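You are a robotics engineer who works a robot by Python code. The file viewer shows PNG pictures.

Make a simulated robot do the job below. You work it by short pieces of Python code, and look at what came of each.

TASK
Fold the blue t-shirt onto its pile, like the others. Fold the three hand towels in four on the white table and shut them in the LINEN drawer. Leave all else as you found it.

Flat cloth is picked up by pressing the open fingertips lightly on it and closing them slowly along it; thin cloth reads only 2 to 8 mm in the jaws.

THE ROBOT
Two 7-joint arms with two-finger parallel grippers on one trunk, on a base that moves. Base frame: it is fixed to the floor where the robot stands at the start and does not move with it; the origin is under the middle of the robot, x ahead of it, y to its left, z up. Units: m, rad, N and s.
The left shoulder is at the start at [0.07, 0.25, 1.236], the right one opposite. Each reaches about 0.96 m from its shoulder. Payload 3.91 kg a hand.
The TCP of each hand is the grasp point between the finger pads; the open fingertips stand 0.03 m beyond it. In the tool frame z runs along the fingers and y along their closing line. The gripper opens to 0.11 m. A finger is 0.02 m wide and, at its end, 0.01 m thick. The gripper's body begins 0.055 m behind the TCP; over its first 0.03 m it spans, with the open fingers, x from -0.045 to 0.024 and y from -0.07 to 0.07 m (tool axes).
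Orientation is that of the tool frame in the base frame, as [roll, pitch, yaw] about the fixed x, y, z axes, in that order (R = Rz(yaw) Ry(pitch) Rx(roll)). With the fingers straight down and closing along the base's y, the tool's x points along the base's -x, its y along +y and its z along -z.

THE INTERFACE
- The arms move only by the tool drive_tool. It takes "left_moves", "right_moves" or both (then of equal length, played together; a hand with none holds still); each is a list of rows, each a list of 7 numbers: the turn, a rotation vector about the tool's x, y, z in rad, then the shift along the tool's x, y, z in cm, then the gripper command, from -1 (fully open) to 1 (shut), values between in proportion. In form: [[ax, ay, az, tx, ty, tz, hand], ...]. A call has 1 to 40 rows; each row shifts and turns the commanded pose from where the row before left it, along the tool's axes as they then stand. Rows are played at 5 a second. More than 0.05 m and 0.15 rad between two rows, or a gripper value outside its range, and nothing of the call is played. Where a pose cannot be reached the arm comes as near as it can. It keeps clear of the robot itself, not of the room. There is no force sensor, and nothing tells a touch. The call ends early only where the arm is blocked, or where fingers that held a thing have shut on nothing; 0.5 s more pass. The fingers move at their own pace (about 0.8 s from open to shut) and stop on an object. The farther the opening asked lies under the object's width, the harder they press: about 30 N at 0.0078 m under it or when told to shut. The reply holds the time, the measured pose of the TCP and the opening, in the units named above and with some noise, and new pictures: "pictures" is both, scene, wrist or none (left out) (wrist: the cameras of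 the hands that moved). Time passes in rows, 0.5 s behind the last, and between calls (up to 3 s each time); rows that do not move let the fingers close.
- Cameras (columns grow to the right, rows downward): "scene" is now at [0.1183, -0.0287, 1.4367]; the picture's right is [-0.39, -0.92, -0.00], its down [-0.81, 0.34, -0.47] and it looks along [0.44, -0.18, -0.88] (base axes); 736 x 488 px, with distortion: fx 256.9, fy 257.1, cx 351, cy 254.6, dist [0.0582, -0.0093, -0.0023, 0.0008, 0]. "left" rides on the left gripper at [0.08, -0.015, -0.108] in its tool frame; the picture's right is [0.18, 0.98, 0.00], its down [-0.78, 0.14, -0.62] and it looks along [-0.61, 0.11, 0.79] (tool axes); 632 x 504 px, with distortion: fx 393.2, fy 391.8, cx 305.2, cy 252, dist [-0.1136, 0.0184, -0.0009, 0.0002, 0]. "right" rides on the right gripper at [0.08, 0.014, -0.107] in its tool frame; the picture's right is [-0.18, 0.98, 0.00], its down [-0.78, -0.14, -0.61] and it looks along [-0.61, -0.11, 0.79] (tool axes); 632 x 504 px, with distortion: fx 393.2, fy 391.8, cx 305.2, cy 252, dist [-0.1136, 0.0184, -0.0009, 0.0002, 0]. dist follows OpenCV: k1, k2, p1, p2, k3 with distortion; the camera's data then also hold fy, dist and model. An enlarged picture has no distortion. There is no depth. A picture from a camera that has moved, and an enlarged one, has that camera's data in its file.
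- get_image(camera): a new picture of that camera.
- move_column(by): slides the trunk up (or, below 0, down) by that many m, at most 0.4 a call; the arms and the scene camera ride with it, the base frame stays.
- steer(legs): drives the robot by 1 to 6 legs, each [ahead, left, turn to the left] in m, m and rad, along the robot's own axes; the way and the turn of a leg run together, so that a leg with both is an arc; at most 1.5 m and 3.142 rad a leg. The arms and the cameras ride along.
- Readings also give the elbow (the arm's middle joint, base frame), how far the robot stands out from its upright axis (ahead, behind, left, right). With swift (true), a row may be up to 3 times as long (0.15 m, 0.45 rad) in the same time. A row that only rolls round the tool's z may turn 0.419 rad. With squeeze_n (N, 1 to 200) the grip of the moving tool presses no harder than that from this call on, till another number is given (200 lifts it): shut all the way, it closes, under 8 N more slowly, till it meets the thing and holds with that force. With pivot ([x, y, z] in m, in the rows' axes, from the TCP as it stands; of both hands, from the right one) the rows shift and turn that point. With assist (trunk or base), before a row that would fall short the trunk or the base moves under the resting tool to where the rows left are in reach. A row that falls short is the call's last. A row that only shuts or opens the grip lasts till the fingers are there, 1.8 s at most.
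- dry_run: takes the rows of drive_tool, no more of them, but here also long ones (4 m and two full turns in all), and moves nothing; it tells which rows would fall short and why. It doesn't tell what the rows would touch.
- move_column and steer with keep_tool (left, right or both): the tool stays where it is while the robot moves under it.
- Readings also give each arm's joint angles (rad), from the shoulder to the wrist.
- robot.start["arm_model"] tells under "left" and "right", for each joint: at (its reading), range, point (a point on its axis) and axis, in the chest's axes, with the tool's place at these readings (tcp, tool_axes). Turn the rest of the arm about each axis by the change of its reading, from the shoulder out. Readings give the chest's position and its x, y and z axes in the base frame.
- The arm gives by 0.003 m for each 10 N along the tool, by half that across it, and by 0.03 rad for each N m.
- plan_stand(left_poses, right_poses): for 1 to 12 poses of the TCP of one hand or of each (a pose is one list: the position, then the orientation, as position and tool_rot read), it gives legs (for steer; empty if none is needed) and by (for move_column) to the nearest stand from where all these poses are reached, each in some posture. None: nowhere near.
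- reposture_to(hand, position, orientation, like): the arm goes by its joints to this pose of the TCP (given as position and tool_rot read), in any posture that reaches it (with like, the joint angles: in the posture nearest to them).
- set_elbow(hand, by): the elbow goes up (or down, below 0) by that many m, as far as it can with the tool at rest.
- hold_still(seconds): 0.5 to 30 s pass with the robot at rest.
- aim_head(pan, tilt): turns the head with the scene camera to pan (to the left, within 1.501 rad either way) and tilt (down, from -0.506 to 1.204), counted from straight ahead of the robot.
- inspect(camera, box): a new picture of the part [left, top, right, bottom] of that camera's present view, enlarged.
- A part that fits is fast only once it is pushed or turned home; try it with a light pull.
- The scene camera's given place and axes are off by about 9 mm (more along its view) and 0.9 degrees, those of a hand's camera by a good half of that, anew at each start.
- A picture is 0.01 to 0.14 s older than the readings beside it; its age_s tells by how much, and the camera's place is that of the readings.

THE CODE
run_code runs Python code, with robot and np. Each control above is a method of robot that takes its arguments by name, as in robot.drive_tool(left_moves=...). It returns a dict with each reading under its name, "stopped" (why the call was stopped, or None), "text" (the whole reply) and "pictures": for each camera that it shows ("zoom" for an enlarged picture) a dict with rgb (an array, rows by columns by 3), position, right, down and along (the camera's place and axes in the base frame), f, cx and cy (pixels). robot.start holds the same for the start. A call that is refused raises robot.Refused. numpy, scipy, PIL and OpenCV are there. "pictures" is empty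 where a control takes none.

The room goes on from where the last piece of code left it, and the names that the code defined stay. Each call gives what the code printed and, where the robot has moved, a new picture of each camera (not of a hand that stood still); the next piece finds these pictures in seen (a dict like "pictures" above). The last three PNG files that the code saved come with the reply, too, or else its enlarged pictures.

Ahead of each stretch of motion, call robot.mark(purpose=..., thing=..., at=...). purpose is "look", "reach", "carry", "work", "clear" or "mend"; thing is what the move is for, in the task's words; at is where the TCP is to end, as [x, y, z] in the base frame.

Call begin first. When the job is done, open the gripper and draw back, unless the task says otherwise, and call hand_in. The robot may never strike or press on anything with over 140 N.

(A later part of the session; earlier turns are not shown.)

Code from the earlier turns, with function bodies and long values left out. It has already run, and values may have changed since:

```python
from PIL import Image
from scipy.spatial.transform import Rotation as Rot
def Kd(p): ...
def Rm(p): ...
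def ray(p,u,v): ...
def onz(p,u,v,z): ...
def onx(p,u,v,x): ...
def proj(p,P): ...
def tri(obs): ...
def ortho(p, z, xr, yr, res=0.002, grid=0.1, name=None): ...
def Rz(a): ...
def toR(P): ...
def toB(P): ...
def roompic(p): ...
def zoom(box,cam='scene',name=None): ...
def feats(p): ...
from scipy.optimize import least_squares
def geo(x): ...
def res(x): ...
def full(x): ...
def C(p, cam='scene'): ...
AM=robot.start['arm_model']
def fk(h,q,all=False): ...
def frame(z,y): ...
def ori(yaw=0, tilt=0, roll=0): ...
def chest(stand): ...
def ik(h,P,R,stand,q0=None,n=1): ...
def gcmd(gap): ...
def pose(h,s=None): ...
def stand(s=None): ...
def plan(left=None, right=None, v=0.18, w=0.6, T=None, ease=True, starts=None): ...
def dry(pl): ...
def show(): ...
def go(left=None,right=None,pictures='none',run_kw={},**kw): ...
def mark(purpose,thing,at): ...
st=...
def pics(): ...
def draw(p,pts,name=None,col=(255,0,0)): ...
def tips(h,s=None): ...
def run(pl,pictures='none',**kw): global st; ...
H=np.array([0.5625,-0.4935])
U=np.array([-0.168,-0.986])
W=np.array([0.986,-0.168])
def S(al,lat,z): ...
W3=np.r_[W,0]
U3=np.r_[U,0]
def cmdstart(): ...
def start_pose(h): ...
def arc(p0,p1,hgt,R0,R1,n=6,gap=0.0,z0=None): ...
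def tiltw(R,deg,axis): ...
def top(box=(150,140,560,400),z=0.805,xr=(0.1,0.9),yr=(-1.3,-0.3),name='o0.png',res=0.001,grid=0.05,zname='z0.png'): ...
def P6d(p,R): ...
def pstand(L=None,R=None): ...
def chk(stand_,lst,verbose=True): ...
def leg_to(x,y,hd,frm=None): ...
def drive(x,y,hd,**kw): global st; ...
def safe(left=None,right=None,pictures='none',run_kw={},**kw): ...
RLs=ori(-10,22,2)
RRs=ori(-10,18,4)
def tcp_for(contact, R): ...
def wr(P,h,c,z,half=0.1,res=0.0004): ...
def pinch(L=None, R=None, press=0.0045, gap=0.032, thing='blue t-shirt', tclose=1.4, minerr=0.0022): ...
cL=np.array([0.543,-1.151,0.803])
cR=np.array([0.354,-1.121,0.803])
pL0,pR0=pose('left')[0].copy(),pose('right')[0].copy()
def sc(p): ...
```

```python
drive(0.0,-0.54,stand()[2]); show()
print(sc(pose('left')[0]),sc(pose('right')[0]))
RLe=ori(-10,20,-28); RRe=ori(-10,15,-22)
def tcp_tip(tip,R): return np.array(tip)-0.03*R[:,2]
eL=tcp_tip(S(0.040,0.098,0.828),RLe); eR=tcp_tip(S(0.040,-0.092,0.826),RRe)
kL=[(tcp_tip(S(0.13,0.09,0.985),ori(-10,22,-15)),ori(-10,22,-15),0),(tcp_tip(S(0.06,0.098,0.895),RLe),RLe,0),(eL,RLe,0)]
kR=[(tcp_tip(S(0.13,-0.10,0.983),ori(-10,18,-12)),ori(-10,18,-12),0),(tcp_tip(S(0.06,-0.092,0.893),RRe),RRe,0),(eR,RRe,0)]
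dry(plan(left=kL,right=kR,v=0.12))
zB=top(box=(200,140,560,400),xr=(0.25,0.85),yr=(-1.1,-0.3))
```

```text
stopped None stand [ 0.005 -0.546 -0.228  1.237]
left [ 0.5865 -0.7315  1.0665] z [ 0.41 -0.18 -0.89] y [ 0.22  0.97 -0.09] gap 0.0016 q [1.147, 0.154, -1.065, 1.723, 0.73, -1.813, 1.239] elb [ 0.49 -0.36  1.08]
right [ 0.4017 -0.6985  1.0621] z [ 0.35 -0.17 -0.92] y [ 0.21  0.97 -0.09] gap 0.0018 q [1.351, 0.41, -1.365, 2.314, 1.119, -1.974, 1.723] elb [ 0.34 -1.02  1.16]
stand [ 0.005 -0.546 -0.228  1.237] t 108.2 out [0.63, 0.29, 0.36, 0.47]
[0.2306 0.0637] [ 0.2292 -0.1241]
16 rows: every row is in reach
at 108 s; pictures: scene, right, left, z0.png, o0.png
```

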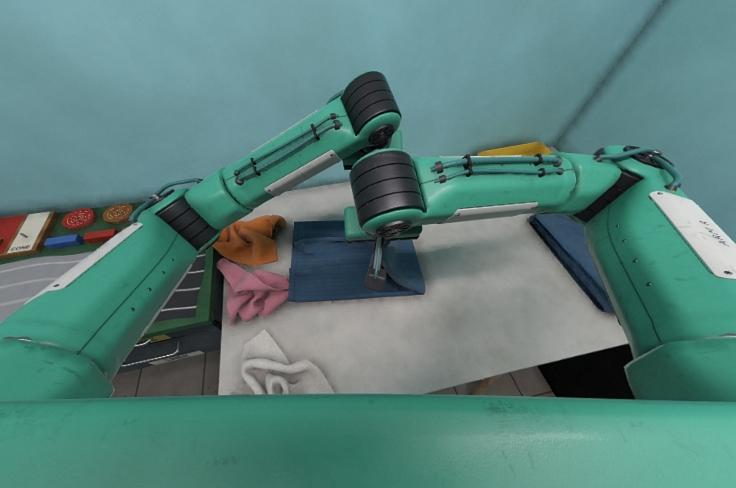

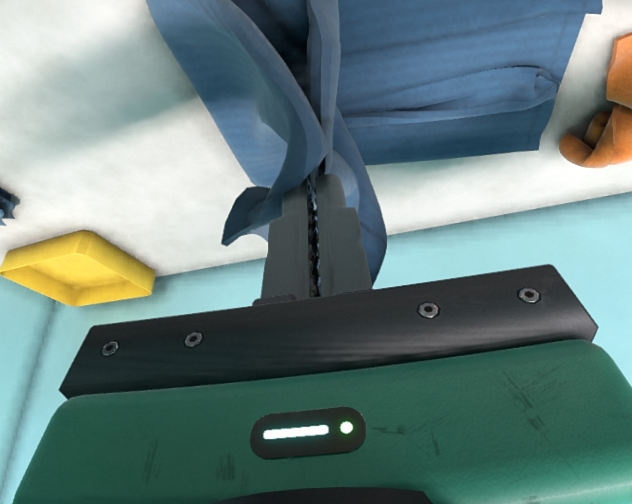

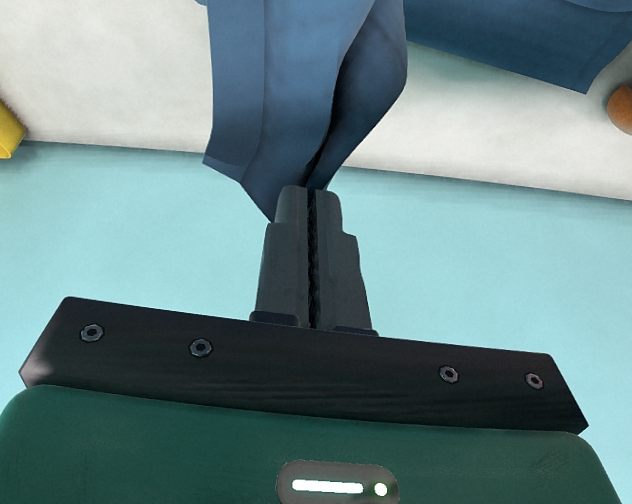

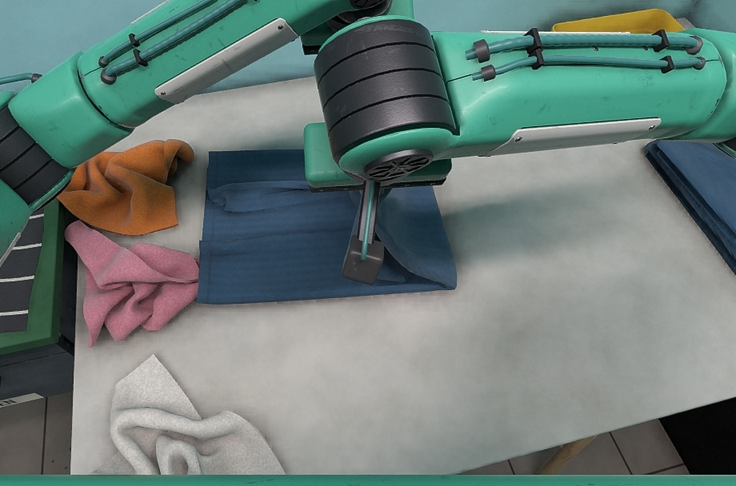

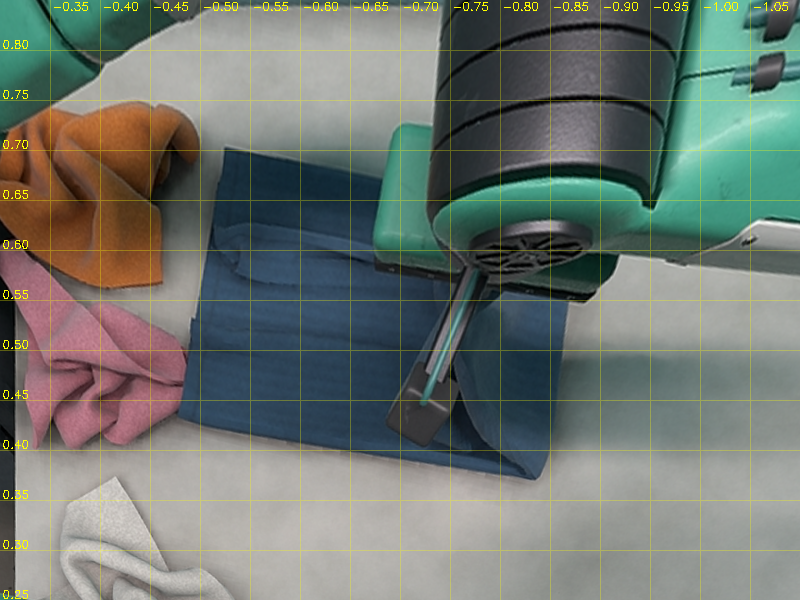

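```python
safe(left=kL,right=kR,v=0.12)
zB=top(box=(200,140,560,400),xr=(0.25,0.85),yr=(-1.1,-0.3))
```

```text
16 rows: every row is in reach
left rows 16 at [ 0.6457 -0.5336  0.8524] err mm [-0.3  0.4 -0.5] rot 0.005 gap 0.0016
right rows 16 at [ 0.4595 -0.504   0.8526] err mm [-0.4  1.2 -0.3] rot 0.002 gap 0.0018
at 113 s; pictures: scene, right, left, z0.png, o0.png
```

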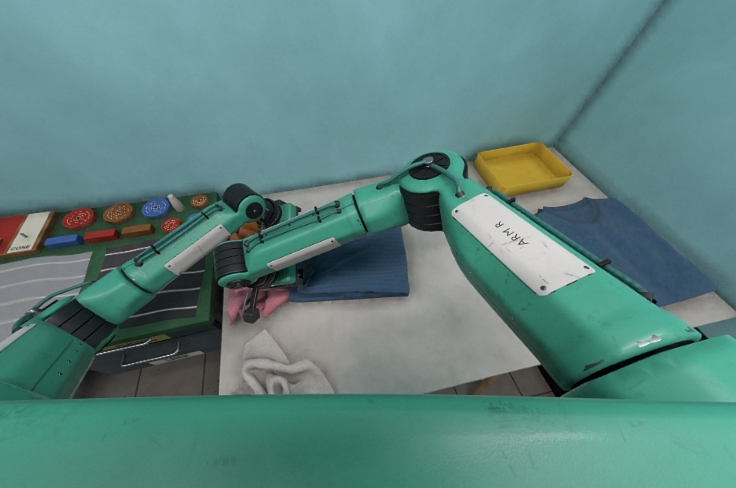

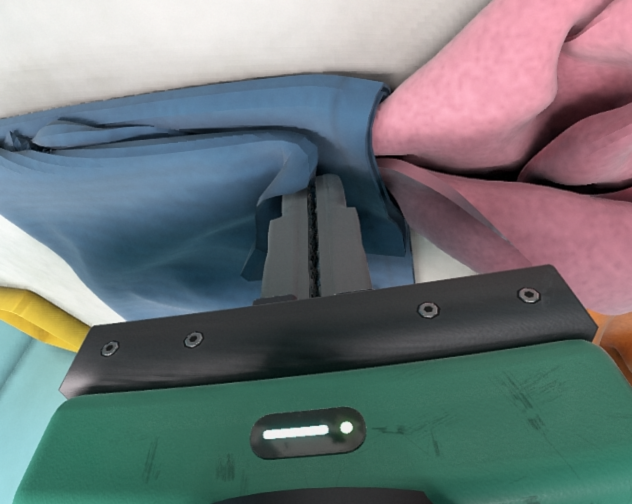

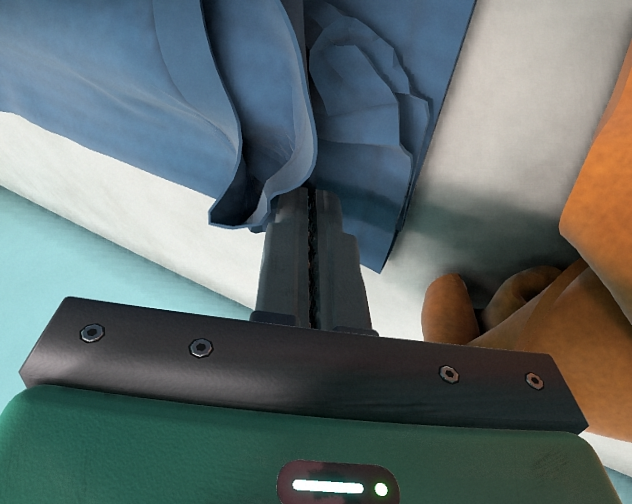

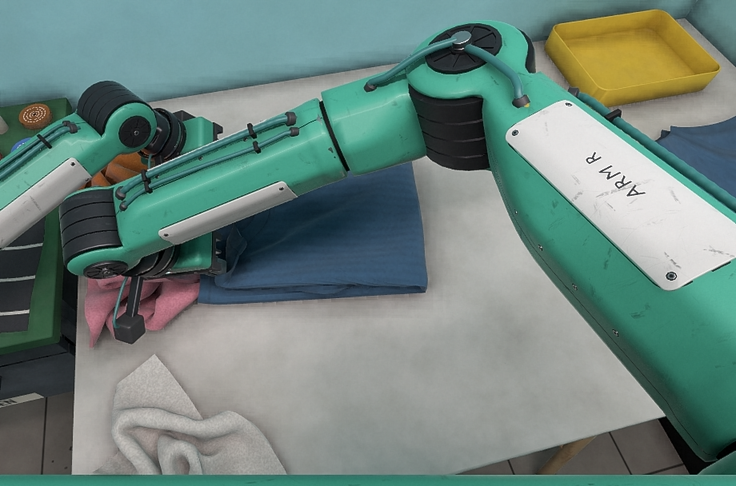

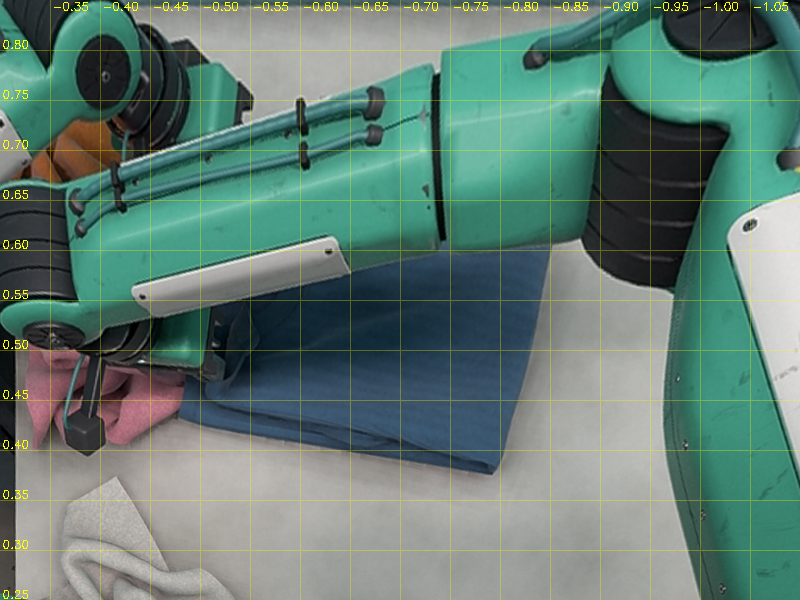

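```python
mark('clear','blue t-shirt',S(0.0,0.0,0.95))
pL,pR=pose('left')[0],pose('right')[0]
safe(left=[(pL-0.008*U3,None,0.025),(pL-0.03*U3+[0,0,0.035],None,0.03),(S(-0.10,0.04,0.97),ori(-10,18,-12),0.05)],
     right=[(pR-0.008*U3,None,0.025),(pR-0.03*U3+[0,0,0.035],None,0.03),(S(0.12,-0.08,0.98),ori(-10,18,0),0.05)],T=[0.5,0.5,1.2])
zB=top(box=(220,170,460,330),xr=(0.3,0.8),yr=(-0.95,-0.35),res=0.0007,grid=0.025)
```

```text
11 rows: every row is in reach
left rows 11 at [ 0.6194 -0.4001  0.9703] err mm [0.7 1.5 0.3] rot 0.01 gap 0.0497
right rows 11 at [ 0.4632 -0.5978  0.9802] err mm [-0.3  0.6  0.2] rot 0.008 gap 0.0499
at 117 s; pictures: scene, right, left, z0.png, o0.png
```

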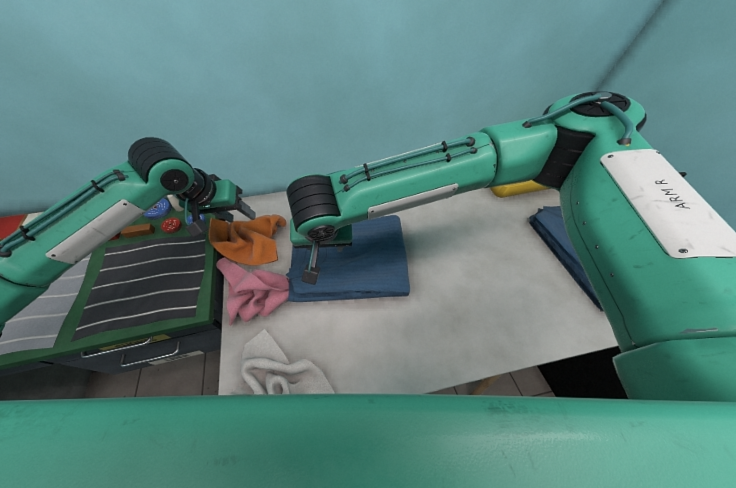

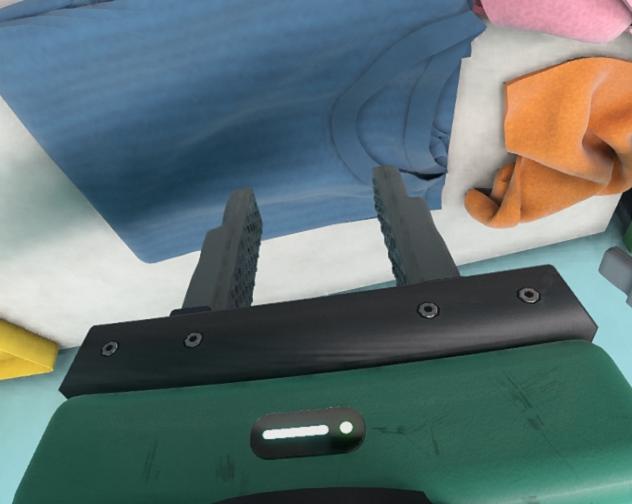

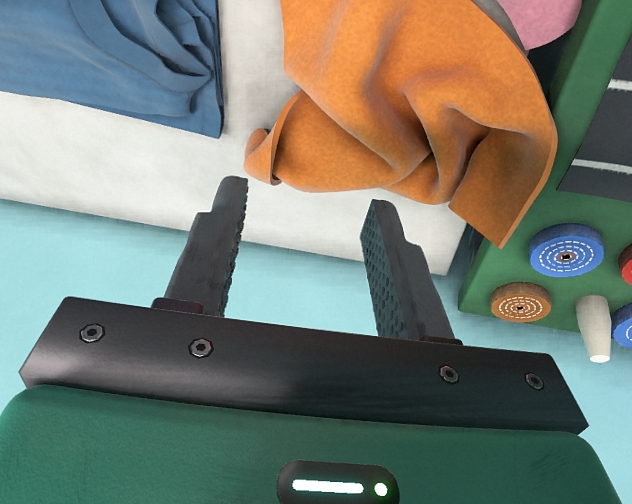

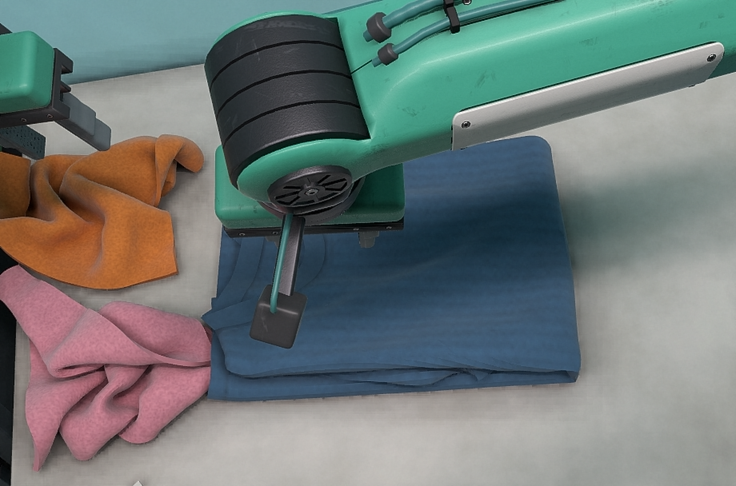

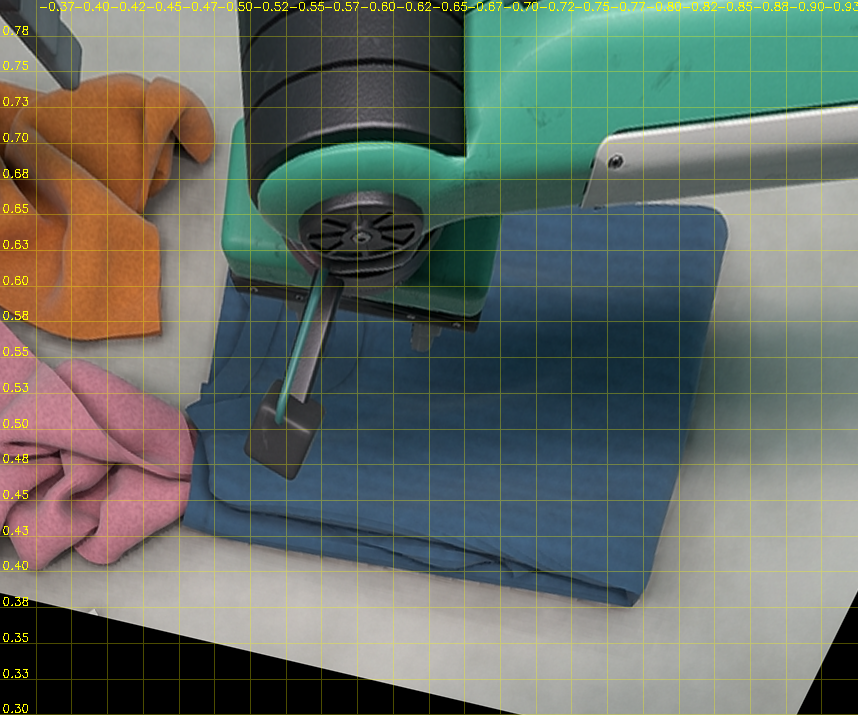

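```python
P11=pics()
a=ortho(C(P11['right'],'right'),0.812,(0.38,0.75),(-0.9,-0.42),res=0.0007,grid=0.025)
b=ortho(C(P11['left'],'left'),0.812,(0.38,0.75),(-0.72,-0.42),res=0.0007,grid=0.025)
Image.fromarray(np.hstack([a,b])).save('o0.png')
B=stand()
chk(B,[('right',S(0.04,0.105,0.835),ori(80,15,0)),('left',S(0.04,-0.105,0.835),ori(80,0,0)),('right',S(0.28,0.09,1.2),ori(80,45,0)),('left',S(0.28,-0.09,1.2),ori(80,30,0))])
for Cs in [(-0.02,-0.84,-0.5,1.236),(0.0,-0.84,-0.65,1.236),(-0.03,-0.86,-0.6,1.236)]:
    print(Cs)
    chk(Cs,[('left',(0.49,-1.295,0.875),ori(0,25,-15)),('right',(0.49,-1.47,0.875),ori(0,25,-22)),('left',(0.24,-1.295,1.19),ori(0,45,-15)),('right',(0.24,-1.47,1.19),ori(0,45,-22))])
```

```text
right [ 0.66 -0.55  0.84] q [ 1.02 -0.09 -1.21  0.95  1.07 -1.35 -0.7 ] 0.0 0.0 elb [ 0.36 -0.83  1.04]
   left [ 0.45 -0.52  0.84] q [ 0.32  0.38 -0.69  2.05  0.55 -2.01  2.5 ] 0.0 0.0 elb [ 0.29 -0.21  0.88]
   right [ 0.6  -0.78  1.2 ] q [ 1.15  0.42 -0.58  1.52  1.62 -1.71 -0.66] 0.0 0.0 elb [ 0.32 -1.03  1.1 ]
   left [ 0.43 -0.75  1.2 ] q [ 2.22 -0.22 -1.94  1.4   2.26 -1.78  3.  ] 0.0 0.0 elb [ 0.41 -0.49  1.47]
(-0.02, -0.84, -0.5, 1.236)
   left [ 0.49 -1.3   0.88] q [ 1.03 -0.12 -1.31  1.13  0.5  -1.38  1.64] 0.0 0.0 elb [ 0.43 -0.88  1.04]
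   right [ 0.49 -1.47  0.88] q [ 0.93  0.65 -1.06  1.39  0.61 -1.21  0.29] 0.0 0.0 elb [ 0.05 -1.42  1.05]
   left [ 0.24 -1.3   1.19] q [ 1.9  -0.4  -1.57  1.51  1.15 -1.8   2.22] 0.01 0.021 elb [ 0.38 -0.97  1.36]
   right [ 0.24 -1.47  1.19] q [ 1.03  1.53 -0.78  2.24  1.13 -1.15  0.45] 0.0 0.0 elb [-0.24 -1.46  1.23]
(0.0, -0.84, -0.65, 1.236)
   left [ 0.49 -1.3   0.88] q [ 0.85  0.   -1.05  1.33  0.28 -1.55  1.58] 0.0 0.0 elb [ 0.44 -0.88  0.98]
   right [ 0.49 -1.47  0.88] q [ 0.98  0.48 -1.12  1.31  0.6  -1.19  0.23] 0.0 0.0 elb [ 0.05 -1.4   1.04]
   left [ 0.24 -1.3   1.19] q [ 1.78 -0.33 -1.5   1.55  1.05 -2.01  2.27] 0.0 0.0 elb [ 0.41 -1.02  1.31]
   right [ 0.24 -1.47  1.19] q [ 0.98  1.24 -0.65  2.19  1.07 -1.31  0.34] 0.0 0.0 elb [-0.22 -1.46  1.17]
(-0.03, -0.86, -0.6, 1.236)
   left [ 0.49 -1.3   0.88] q [ 0.87  0.01 -1.06  1.31  0.31 -1.5   1.54] 0.0 0.0 elb [ 0.42 -0.88  0.99]
   right [ 0.49 -1.47  0.88] q [ 0.99  0.48 -1.11  1.29  0.58 -1.21  0.27] 0.0 0.0 elb [ 0.05 -1.42  1.04]
   left [ 0.24 -1.3   1.19] q [ 1.75 -0.29 -1.48  1.61  1.   -2.01  2.22] 0.0 0.0 elb [ 0.4  -1.01  1.3 ]
   right [ 0.24 -1.47  1.19] q [ 0.99  1.22 -0.65  2.21  1.02 -1.36  0.42] 0.0 0.0 elb [-0.21 -1.49  1.17]
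at 117 s; pictures: o0.png
```

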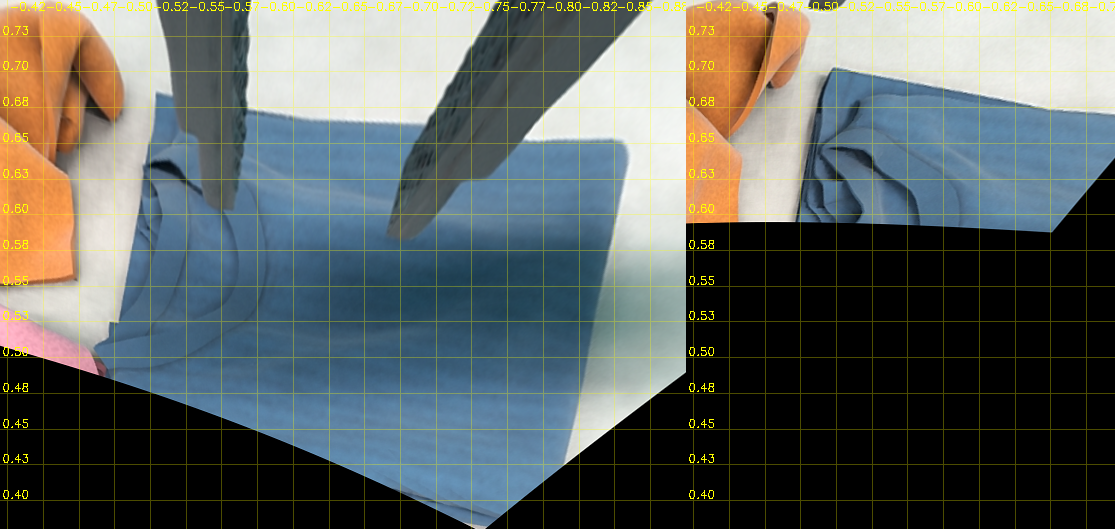

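```python
def oriF(yaw,tilt,roll=0,flip=False):
    R=ori(yaw,tilt,roll)
    return R@np.diag([-1.,-1,1]) if flip else R
def ikm(h,P,R,stand_,q0):
    c,A=chest(stand_); Pc=A.T@(np.array(P)-c); Rc=A.T@R
    lo,hi=np.array(AM[h]['range']).T; lo=lo+0.1; hi=hi-0.1; lo[3]=0.6
    q0=np.clip(q0,lo+1e-3,hi-1e-3)
    def f(q):
        p,T=fk(h,q); return np.r_[(p-Pc)*100,Rot.from_matrix(T@Rc.T).as_rotvec()*30,(q-q0)*0.03]
    s=least_squares(f,q0,bounds=(lo,hi),max_nfev=30)
    p,T,pts=fk(h,s.x,True)
    return s.x,np.linalg.norm(p-Pc)+0.2*np.linalg.norm(Rot.from_matrix(T@Rc.T).as_rotvec()),A@pts[3]+c
for Cs in [(-0.07,-0.81,-0.78,1.236),(-0.10,-0.83,-0.8,1.236),(-0.07,-0.81,-0.9,1.236),(-0.07,-0.81,-0.78,1.30)]:
    print(Cs)
    for h,y,fl,q in (('left',-1.295,True,np.array([1.2,0.1,-1.2,1.5,0.8,-1.5,-1.2])),('right',-1.475,False,np.array([1.0,0.5,-1.0,1.5,0.8,-1.3,0.3]))):
        for P,R in (((0.25,y,1.18),oriF(-20,45,-10,fl)),((0.33,y,1.08),oriF(-10,40,-12,fl)),((0.43,y,0.98),oriF(0,35,-15,fl)),((0.49,y,0.875),oriF(0,25,-18,fl))):
            q,e,el=ikm(h,P,R,Cs,q); print('  ',h,P,np.round(q,2),round(e,3),np.round(el,2))
```

```text
(-0.07, -0.81, -0.78, 1.236)
   left (0.25, -1.295, 1.18) [ 1.62 -0.03 -1.42  1.68  0.83 -1.91 -1.27] 0.0 [ 0.42 -0.98  1.26]
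   left (0.33, -1.295, 1.08) [ 1.47  0.1  -1.49  1.63  0.75 -1.78 -1.2 ] 0.0 [ 0.45 -0.95  1.2 ]
   left (0.43, -1.295, 0.98) [ 1.33  0.21 -1.52  1.46  0.68 -1.57 -1.18] 0.0 [ 0.47 -0.91  1.14]
   left (0.49, -1.295, 0.875) [ 1.2   0.27 -1.5   1.27  0.73 -1.24 -1.3 ] 0.0 [ 0.48 -0.88  1.09]
   right (0.25, -1.475, 1.18) [ 1.15  0.75 -0.78  1.84  0.88 -1.47  0.44] 0.0 [-0.18 -1.42  1.13]
   right (0.33, -1.475, 1.08) [ 1.1   0.6  -0.9   1.61  0.83 -1.31  0.25] 0.0 [-0.13 -1.4   1.09]
   right (0.43, -1.475, 0.98) [ 1.13  0.37 -1.05  1.19  0.83 -1.1   0.02] 0.0 [-0.04 -1.37  1.08]
   right (0.49, -1.475, 0.875) [ 1.17  0.05 -1.13  0.62  0.78 -0.98 -0.13] 0.0 [ 0.07 -1.3   1.09]
(-0.1, -0.83, -0.8, 1.236)
   left (0.25, -1.295, 1.18) [ 1.62  0.09 -1.42  1.77  0.85 -1.9  -1.27] 0.0 [ 0.42 -0.98  1.26]
   left (0.33, -1.295, 1.08) [ 1.46  0.21 -1.48  1.7   0.75 -1.78 -1.21] 0.0 [ 0.45 -0.94  1.2 ]
   left (0.43, -1.295, 0.98) [ 1.31  0.31 -1.49  1.52  0.67 -1.56 -1.21] 0.0 [ 0.46 -0.9   1.14]
   left (0.49, -1.295, 0.875) [ 1.18  0.36 -1.47  1.31  0.72 -1.23 -1.34] 0.0 [ 0.46 -0.87  1.09]
   right (0.25, -1.475, 1.18) [ 1.17  0.64 -0.81  1.8   0.81 -1.5   0.46] 0.0 [-0.18 -1.43  1.12]
   right (0.33, -1.475, 1.08) [ 1.12  0.49 -0.92  1.55  0.78 -1.32  0.27] 0.0 [-0.13 -1.41  1.09]
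   right (0.43, -1.475, 0.98) [ 1.16  0.26 -1.08  1.1   0.81 -1.09  0.03] 0.0 [-0.04 -1.37  1.09]
   right (0.49, -1.475, 0.875) [ 1.13 -0.04 -0.99  0.6   0.62 -1.   -0.13] 0.02 [ 0.05 -1.29  1.08]
(-0.07, -0.81, -0.9, 1.236)
   left (0.25, -1.295, 1.18) [ 1.69  0.12 -1.49  1.78  0.93 -1.91 -1.16] 0.0 [ 0.44 -1.    1.28]
   left (0.33, -1.295, 1.08) [ 1.53  0.25 -1.56  1.73  0.83 -1.79 -1.09] 0.0 [ 0.47 -0.97  1.22]
   left (0.43, -1.295, 0.98) [ 1.36  0.37 -1.56  1.58  0.72 -1.59 -1.09] 0.0 [ 0.5  -0.92  1.16]
   left (0.49, -1.295, 0.875) [ 1.22  0.45 -1.55  1.4   0.75 -1.24 -1.2 ] 0.0 [ 0.51 -0.88  1.11]
   right (0.25, -1.475, 1.18) [ 1.18  0.57 -0.81  1.74  0.83 -1.46  0.37] 0.0 [-0.18 -1.4   1.12]
   right (0.33, -1.475, 1.08) [ 1.14  0.42 -0.93  1.49  0.81 -1.29  0.18] 0.0 [-0.13 -1.38  1.09]
   right (0.43, -1.475, 0.98) [ 1.21  0.19 -1.16  1.03  0.9  -1.03 -0.03] 0.0 [-0.04 -1.35  1.11]
   right (0.49, -1.475, 0.875) [ 1.13 -0.09 -1.01  0.6   0.64 -0.98 -0.18] 0.031 [ 0.04 -1.27  1.08]
(-0.07, -0.81, -0.78, 1.3)
   left (0.25, -1.295, 1.18) [ 1.53 -0.02 -1.5   1.7   0.75 -1.86 -1.22] 0.0 [ 0.42 -0.98  1.29]
   left (0.33, -1.295, 1.08) [ 1.38  0.1  -1.56  1.61  0.67 -1.72 -1.16] 0.0 [ 0.45 -0.94  1.23]
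   left (0.43, -1.295, 0.98) [ 1.26  0.19 -1.58  1.4   0.62 -1.48 -1.14] 0.0 [ 0.46 -0.91  1.18]
   left (0.49, -1.295, 0.875) [ 1.13  0.23 -1.55  1.16  0.68 -1.13 -1.28] 0.0 [ 0.46 -0.88  1.13]
   right (0.25, -1.475, 1.18) [ 1.03  0.78 -0.81  1.86  0.8  -1.36  0.46] 0.0 [-0.2  -1.41  1.16]
   right (0.33, -1.475, 1.08) [ 1.01  0.6  -0.93  1.59  0.77 -1.2   0.26] 0.0 [-0.14 -1.39  1.13]
   right (0.43, -1.475, 0.98) [ 1.05  0.34 -1.06  1.12  0.79 -1.    0.  ] 0.0 [-0.04 -1.36  1.12]
   right (0.49, -1.475, 0.875) [ 1.02  0.01 -0.89  0.6   0.54 -0.92 -0.18] 0.019 [ 0.06 -1.27  1.1 ]
at 117 s; pictures: none, as the robot has not moved
```

```python
def lean(R,toward,deg):
    # lean the fingers so that they point more toward the horizontal direction given
    t=np.array(toward,float); ax=np.cross([0,0,-1.],t); ax/=np.linalg.norm(ax)
    return Rot.from_rotvec(np.radians(deg)*ax).as_matrix()@R
RLc=lean(lean(ori(-100),W3,4),-U3,0)      # outer (near) finger a little lower
RRc=lean(lean(ori(80),-W3,3),-U3,14)
print(RLc,RRc)
cL=S(0.05,-0.103,0.808); cR=S(0.055,0.108,0.806)
aL=tcp_for(cL,RLc)+[0,0,0.045]; aR=tcp_for(cR,RRc)+[0,0,0.045]
mark('reach','blue t-shirt',aR)
safe(left=[((0.50,-0.36,0.975),ori(-50,10),0.05),((0.45,-0.44,0.95),ori(-90,3),0.05),(aL,RLc,0.05)],
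     right=[((0.56,-0.68,0.97),ori(30,16),0.05),((0.65,-0.61,0.94),ori(70,14),0.05),(aR,RRc,0.05)],v=0.17,w=0.7)
show()
P12=pics()
Image.fromarray(np.hstack([wr(P12,'left',cL,0.808),wr(P12,'right',cR,0.806)])).save('o0.png')
```

```text
[[ 0.1736  0.9824  0.0688]
 [ 0.9848 -0.1732 -0.0117]
 [ 0.0004  0.0698 -0.9976]] [[-0.1687 -0.9856 -0.011 ]
 [-0.9556  0.1608  0.2469]
 [-0.2416  0.0522 -0.969 ]]
18 rows: every row is in reach
left rows 18 at [ 0.4508 -0.5258  0.8829] err mm [ 0.4 -0.7 -0. ] rot 0.006 gap 0.0497
right rows 18 at [ 0.6623 -0.5645  0.8827] err mm [ 0.6 -0.7  0.2] rot 0.004 gap 0.0499
left [ 0.4508 -0.5258  0.8829] z [ 0.06 -0.01 -1.  ] y [ 0.98 -0.17  0.06] gap 0.0497 q [0.817, 0.628, -1.216, 2.143, 0.927, -1.761, -0.178] elb [ 0.42 -0.16  1.01]
right [ 0.6623 -0.5645  0.8827] z [-0.01  0.25 -0.97] y [-0.99  0.16  0.05] gap 0.0499 q [1.358, -0.028, -1.695, 0.998, 1.639, -1.185, -0.642] elb [ 0.4  -0.86  1.15]
stand [ 0.005 -0.546 -0.228  1.237] t 120.7 out [0.72, 0.29, 0.55, 0.31]
Traceback (most recent call last):
  File "code51", line 15, in <module>
    Image.fromarray(np.hstack([wr(P12,'left',cL,0.808),wr(P12,'right',cR,0.806)])).save('o0.png')
                    ~~~~~~~~~^^^^^^^^^^^^^^^^^^^^^^^^^^^^^^^^^^^^^^^^^^^^^^^^^^^^
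ValueError: all the input array dimensions except for the concatenation axis must match exactly, but along dimension 0, the array at index 0 has size 501 and the array at index 1 has size 500
at 121 s; pictures: scene, right, left
```

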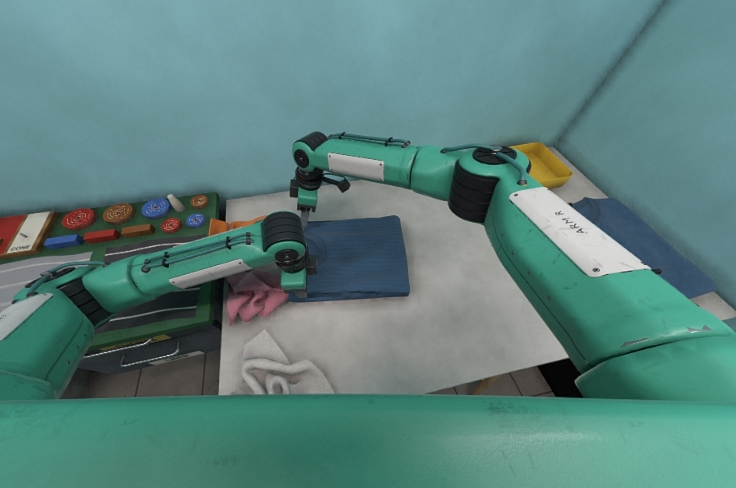

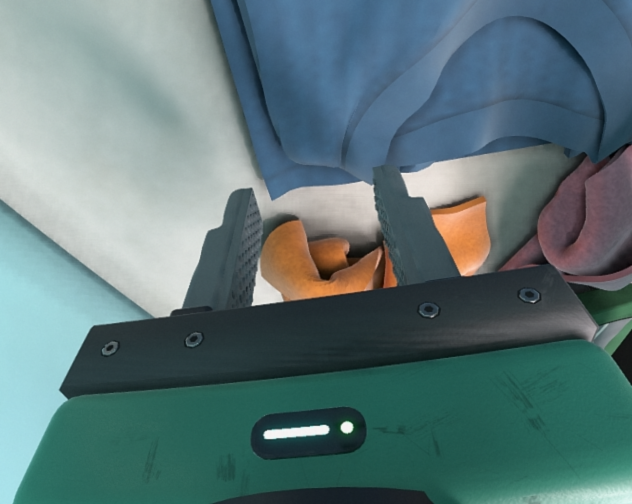

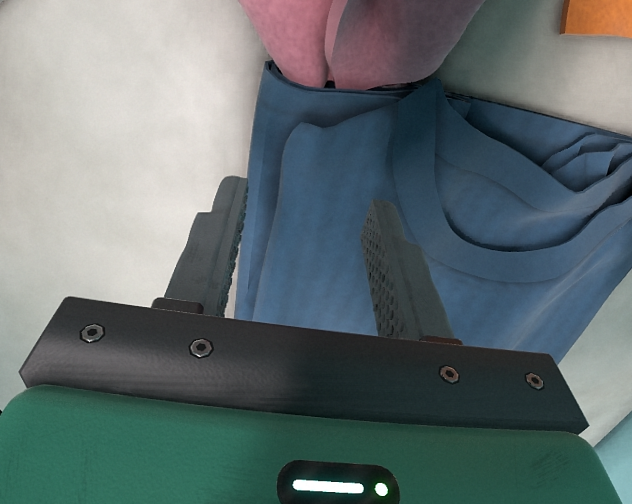

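```python
def wr(P,h,c,z,half=0.1,res=0.0004): 
    n=int(round(2*half/res)); return ortho(C(P[h],h),z,(c[0]-half,c[0]+half),(c[1]-half,c[1]+half),res=res,grid=0.02)[:n-1,:n-1]
Image.fromarray(np.hstack([wr(P12,'left',cL,0.808,0.08,0.0003),wr(P12,'right',cR,0.806,0.08,0.0003)])).save('o0.png')
zz=C(zoom([270,255,420,320],name='z0.png'))
print(cL,cR)
```

```text
[ 0.4525 -0.5255  0.808 ] [ 0.6597 -0.5659  0.806 ]
at 121 s; pictures: o0.png, z0.png
```

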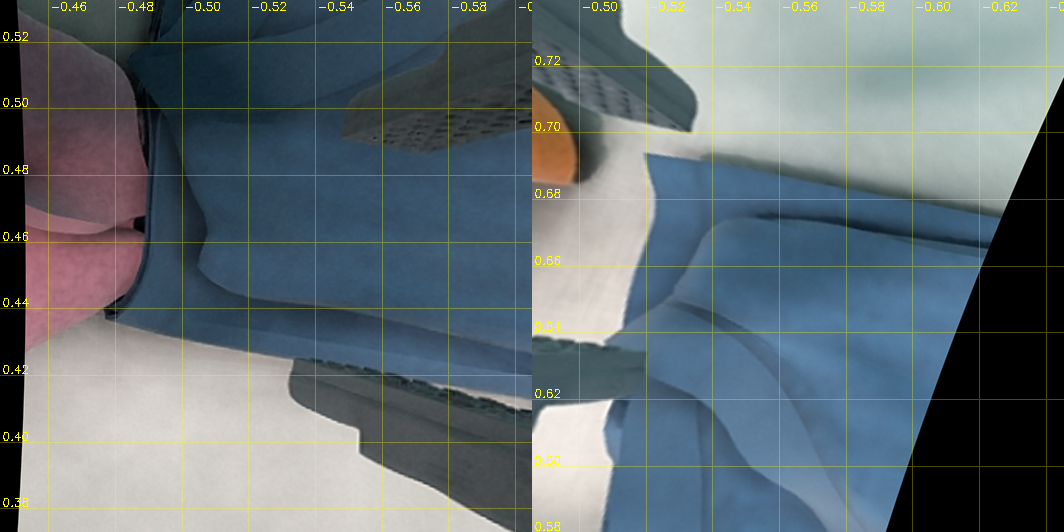

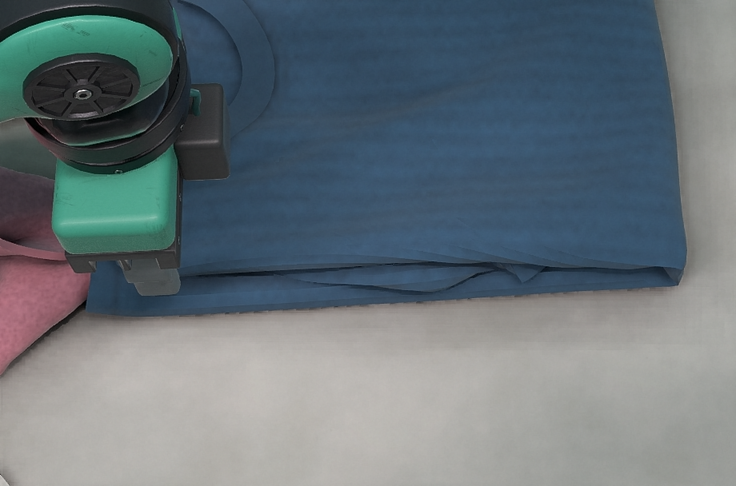

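```python
RLc=lean(ori(-100),W3,5); RRc=lean(lean(ori(80),-W3,4),-U3,14)
cL=np.array([0.459,-0.530,0.8055]); cR=np.array([0.6555,-0.556,0.8035])
# check the closed poses for self clearance
dry(plan(left=[(tcp_for(cL,RLc),RLc,0.044),(tcp_for(cL,RLc)+0.016*W3,RLc,0.0)],right=[(tcp_for(cR,RRc),RRc,0.044),(tcp_for(cR,RRc)-0.016*W3,RRc,0.0)]))
gL=tcp_for(cL,RLc)-[0,0,0.004]; gR=tcp_for(cR,RRc)-[0,0,0.004]
mark('reach','blue t-shirt',gL)
safe(left=[(gL+[0,0,0.025],RLc,0.044),(gL,None,0.044)],right=[(gR+[0,0,0.025],RRc,0.044),(gR,None,0.044)],v=0.07)
```

```text
6 rows: every row is in reach
7 rows: every row is in reach
left rows 7 at [ 0.4566 -0.5295  0.8373] err mm [ 0.2 -0.   5.9] rot 0.004 gap 0.0432
right rows 7 at [ 0.6582 -0.5536  0.8331] err mm [0.2 0.4 2.1] rot 0.002 gap 0.0437
at 123 s; pictures: scene, right, left
```

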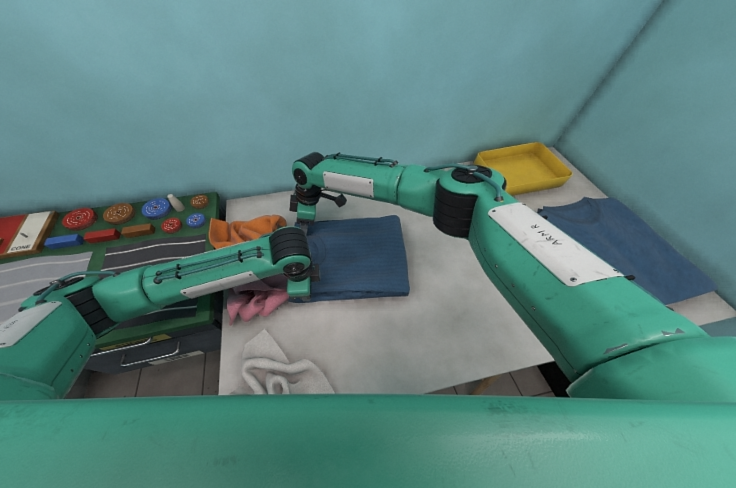

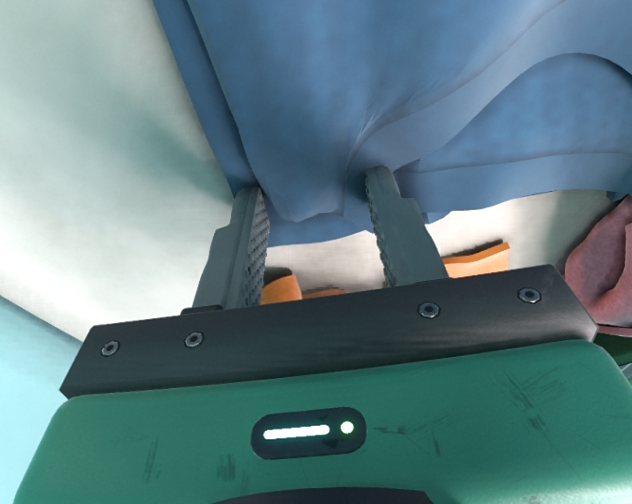

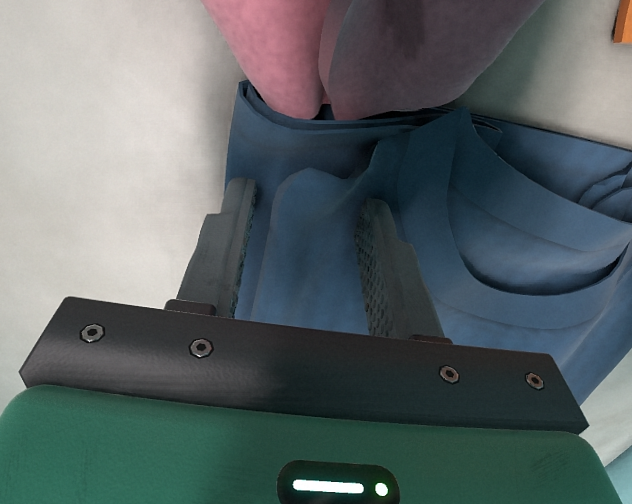

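```python
mark('carry','blue t-shirt',(0.49,-1.30,0.875))
gL2=gL+[0,0,0.0005]; gR2=gR-[0,0,0.003]
go(left=[(gL2,None,0.044),(gL2+0.016*W3,None,0.0),(None,None,0.0)],right=[(gR2,None,0.044),(gR2-0.016*W3,None,0.0),(None,None,0.0)],T=[0.2,1.8,0.4],ease=False,starts=cmdstart())
P13=pics()
Image.fromarray(np.hstack([P13['left']['rgb'],P13['right']['rgb']])).save('o0.png')
```

```text
left rows 12 at [ 0.4707 -0.5332  0.838 ] err mm [-1.5 -1.   6.1] rot 0.007 gap 0.0076
right rows 12 at [ 0.6433 -0.5506  0.8338] err mm [1.  0.7 5.8] rot 0.005 gap 0.006
at 130 s; pictures: scene, right, left, o0.png
```

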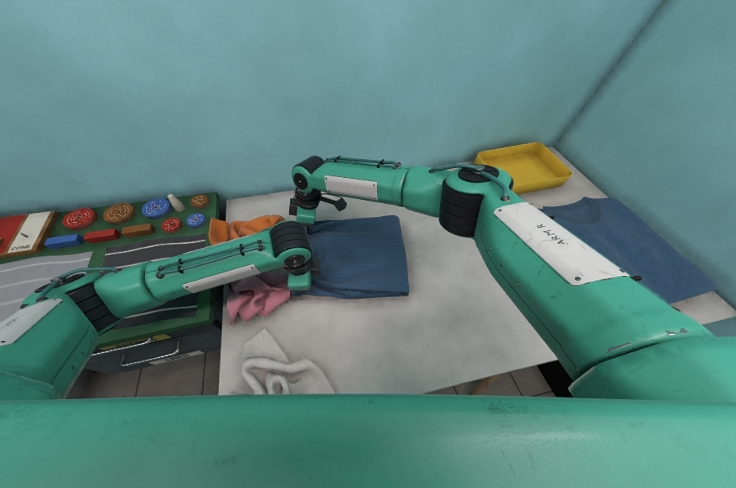

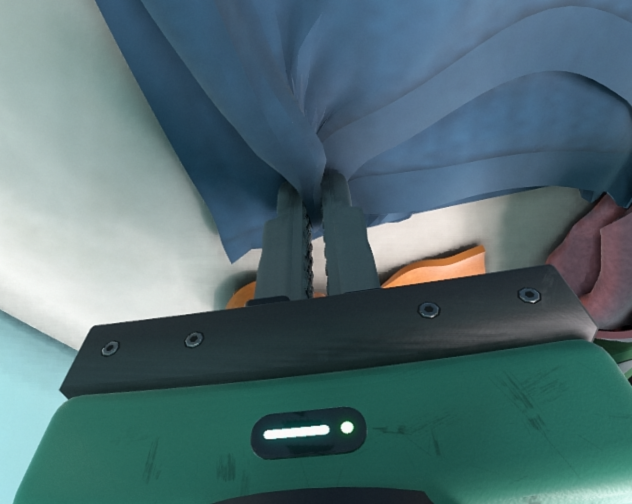

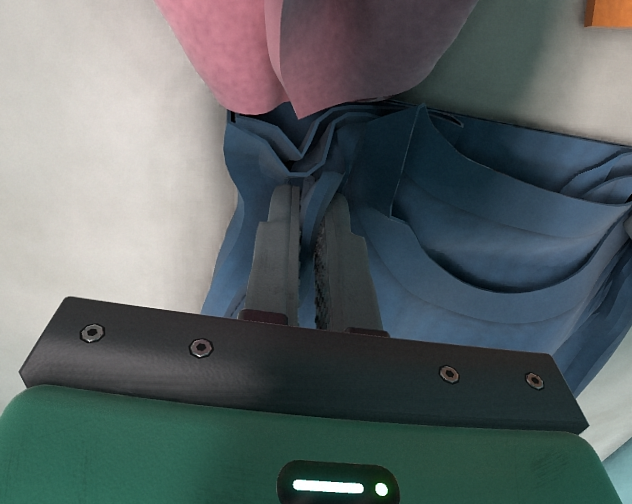

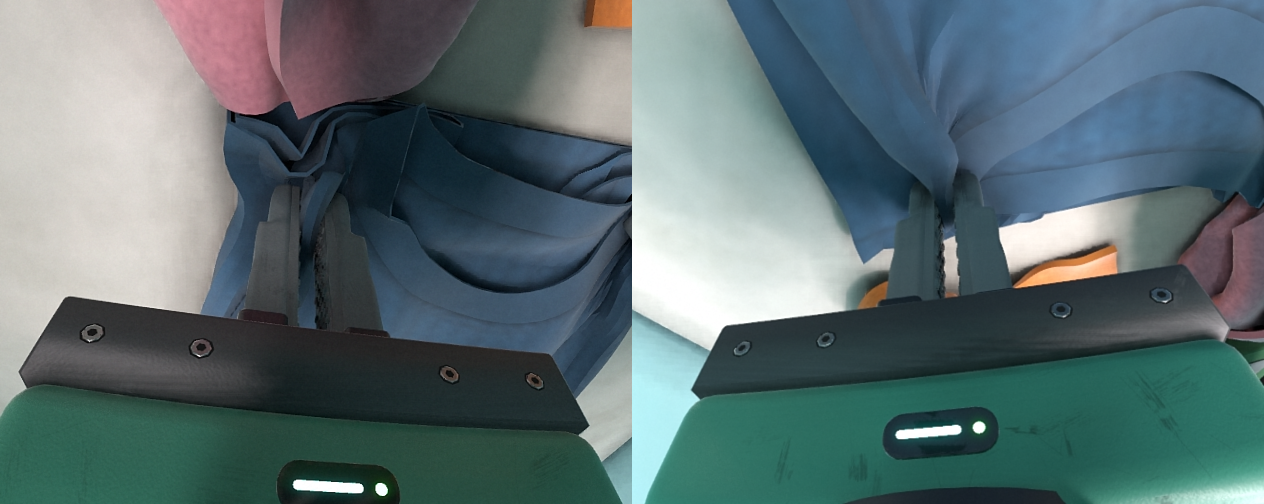

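```python
Image.fromarray(np.hstack([wr(P12,'right',cR,0.802,0.08,0.0003),wr(P13,'right',cR,0.802,0.08,0.0003)])).save('o0.png')
zoom([170,100,420,290],'right','z0.png'); zoom([190,80,440,270],'left','z1.png');
```

```text
at 130 s; pictures: o0.png, z0.png, z1.png
```

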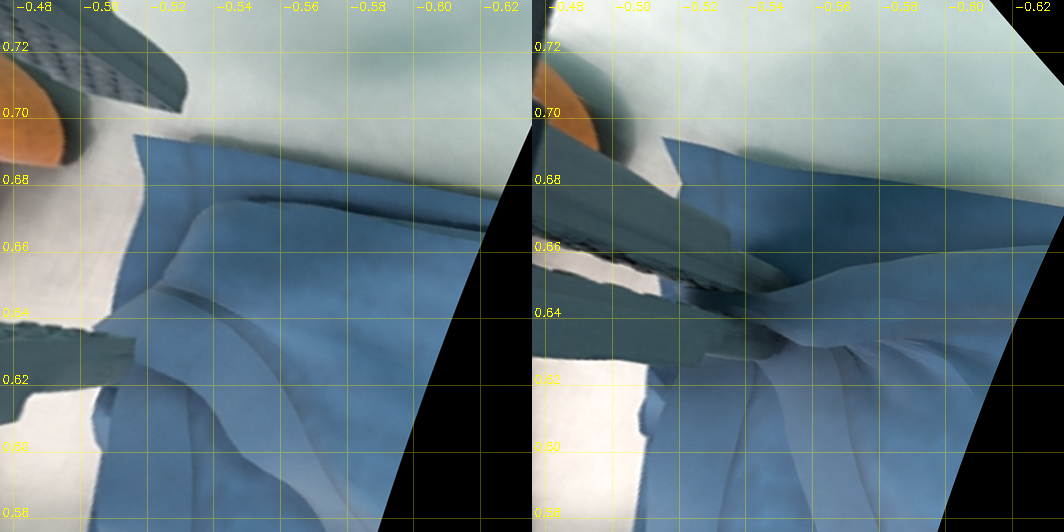

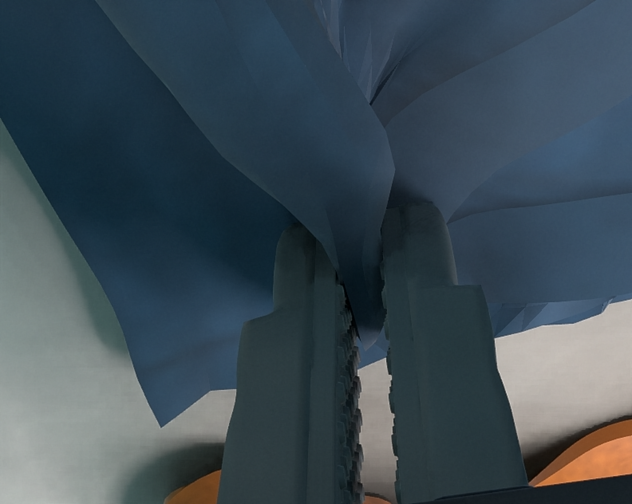

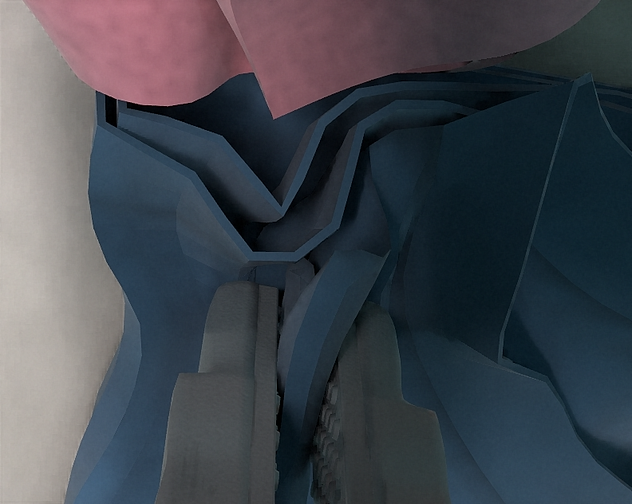

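```python
mark('mend','blue t-shirt',gR)
RRc2=lean(lean(ori(80),-W3,11),-U3,14)
cR=np.array([0.653,-0.556,0.8045])
gR=tcp_for(cR,RRc2)-[0,0,0.0055]
pR=pose('right')[0]
safe(right=[(pR+0.004*W3+[0,0,0.006],RRc,0.02),(gR+[0,0,0.016],RRc2,0.046),(gR,None,0.046)],T=[0.4,0.6,0.6])
print(pose('right')[1][:,1])
```

```text
8 rows: every row is in reach
right rows 8 at [ 0.6596 -0.5537  0.8343] err mm [0.5 0.7 4.3] rot 0.013 gap 0.0455
[-0.9761  0.1266  0.1768]
at 132 s; pictures: scene, right
```

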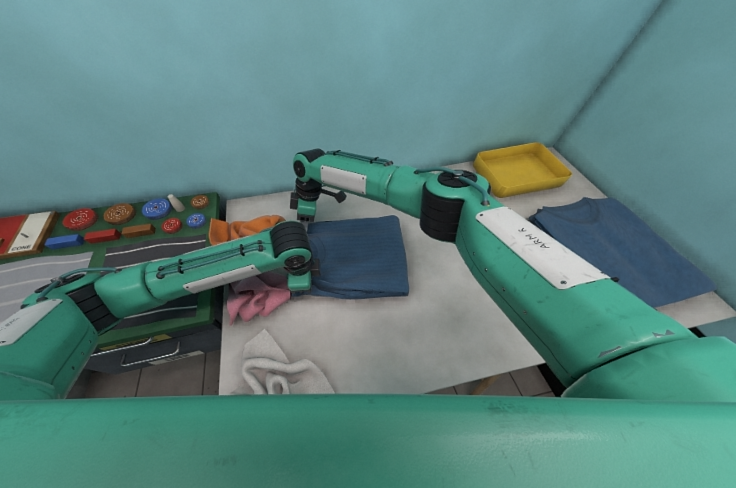

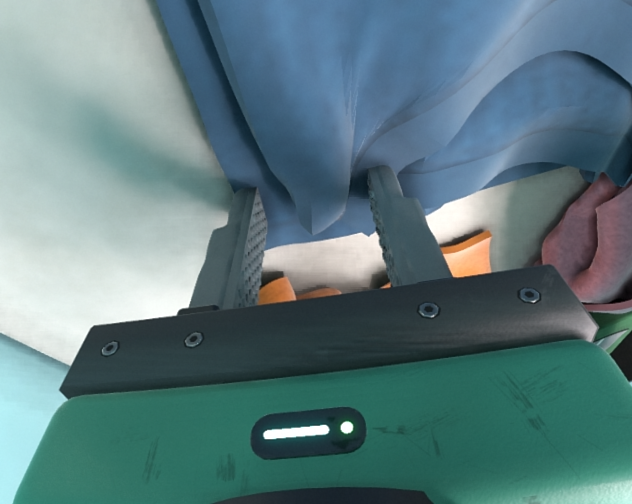

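```python
go(right=[(gR-0.017*W3-[0,0,0.0035],None,0.0),(None,None,0.0)],T=[2.0,0.4],ease=False,starts=cmdstart())
zoom([170,100,420,290],'right','z0.png');
```

```text
right rows 12 at [ 0.6443 -0.551   0.832 ] err mm [1.9 0.6 5.5] rot 0.009 gap 0.0085
at 135 s; pictures: scene, right, z0.png
```

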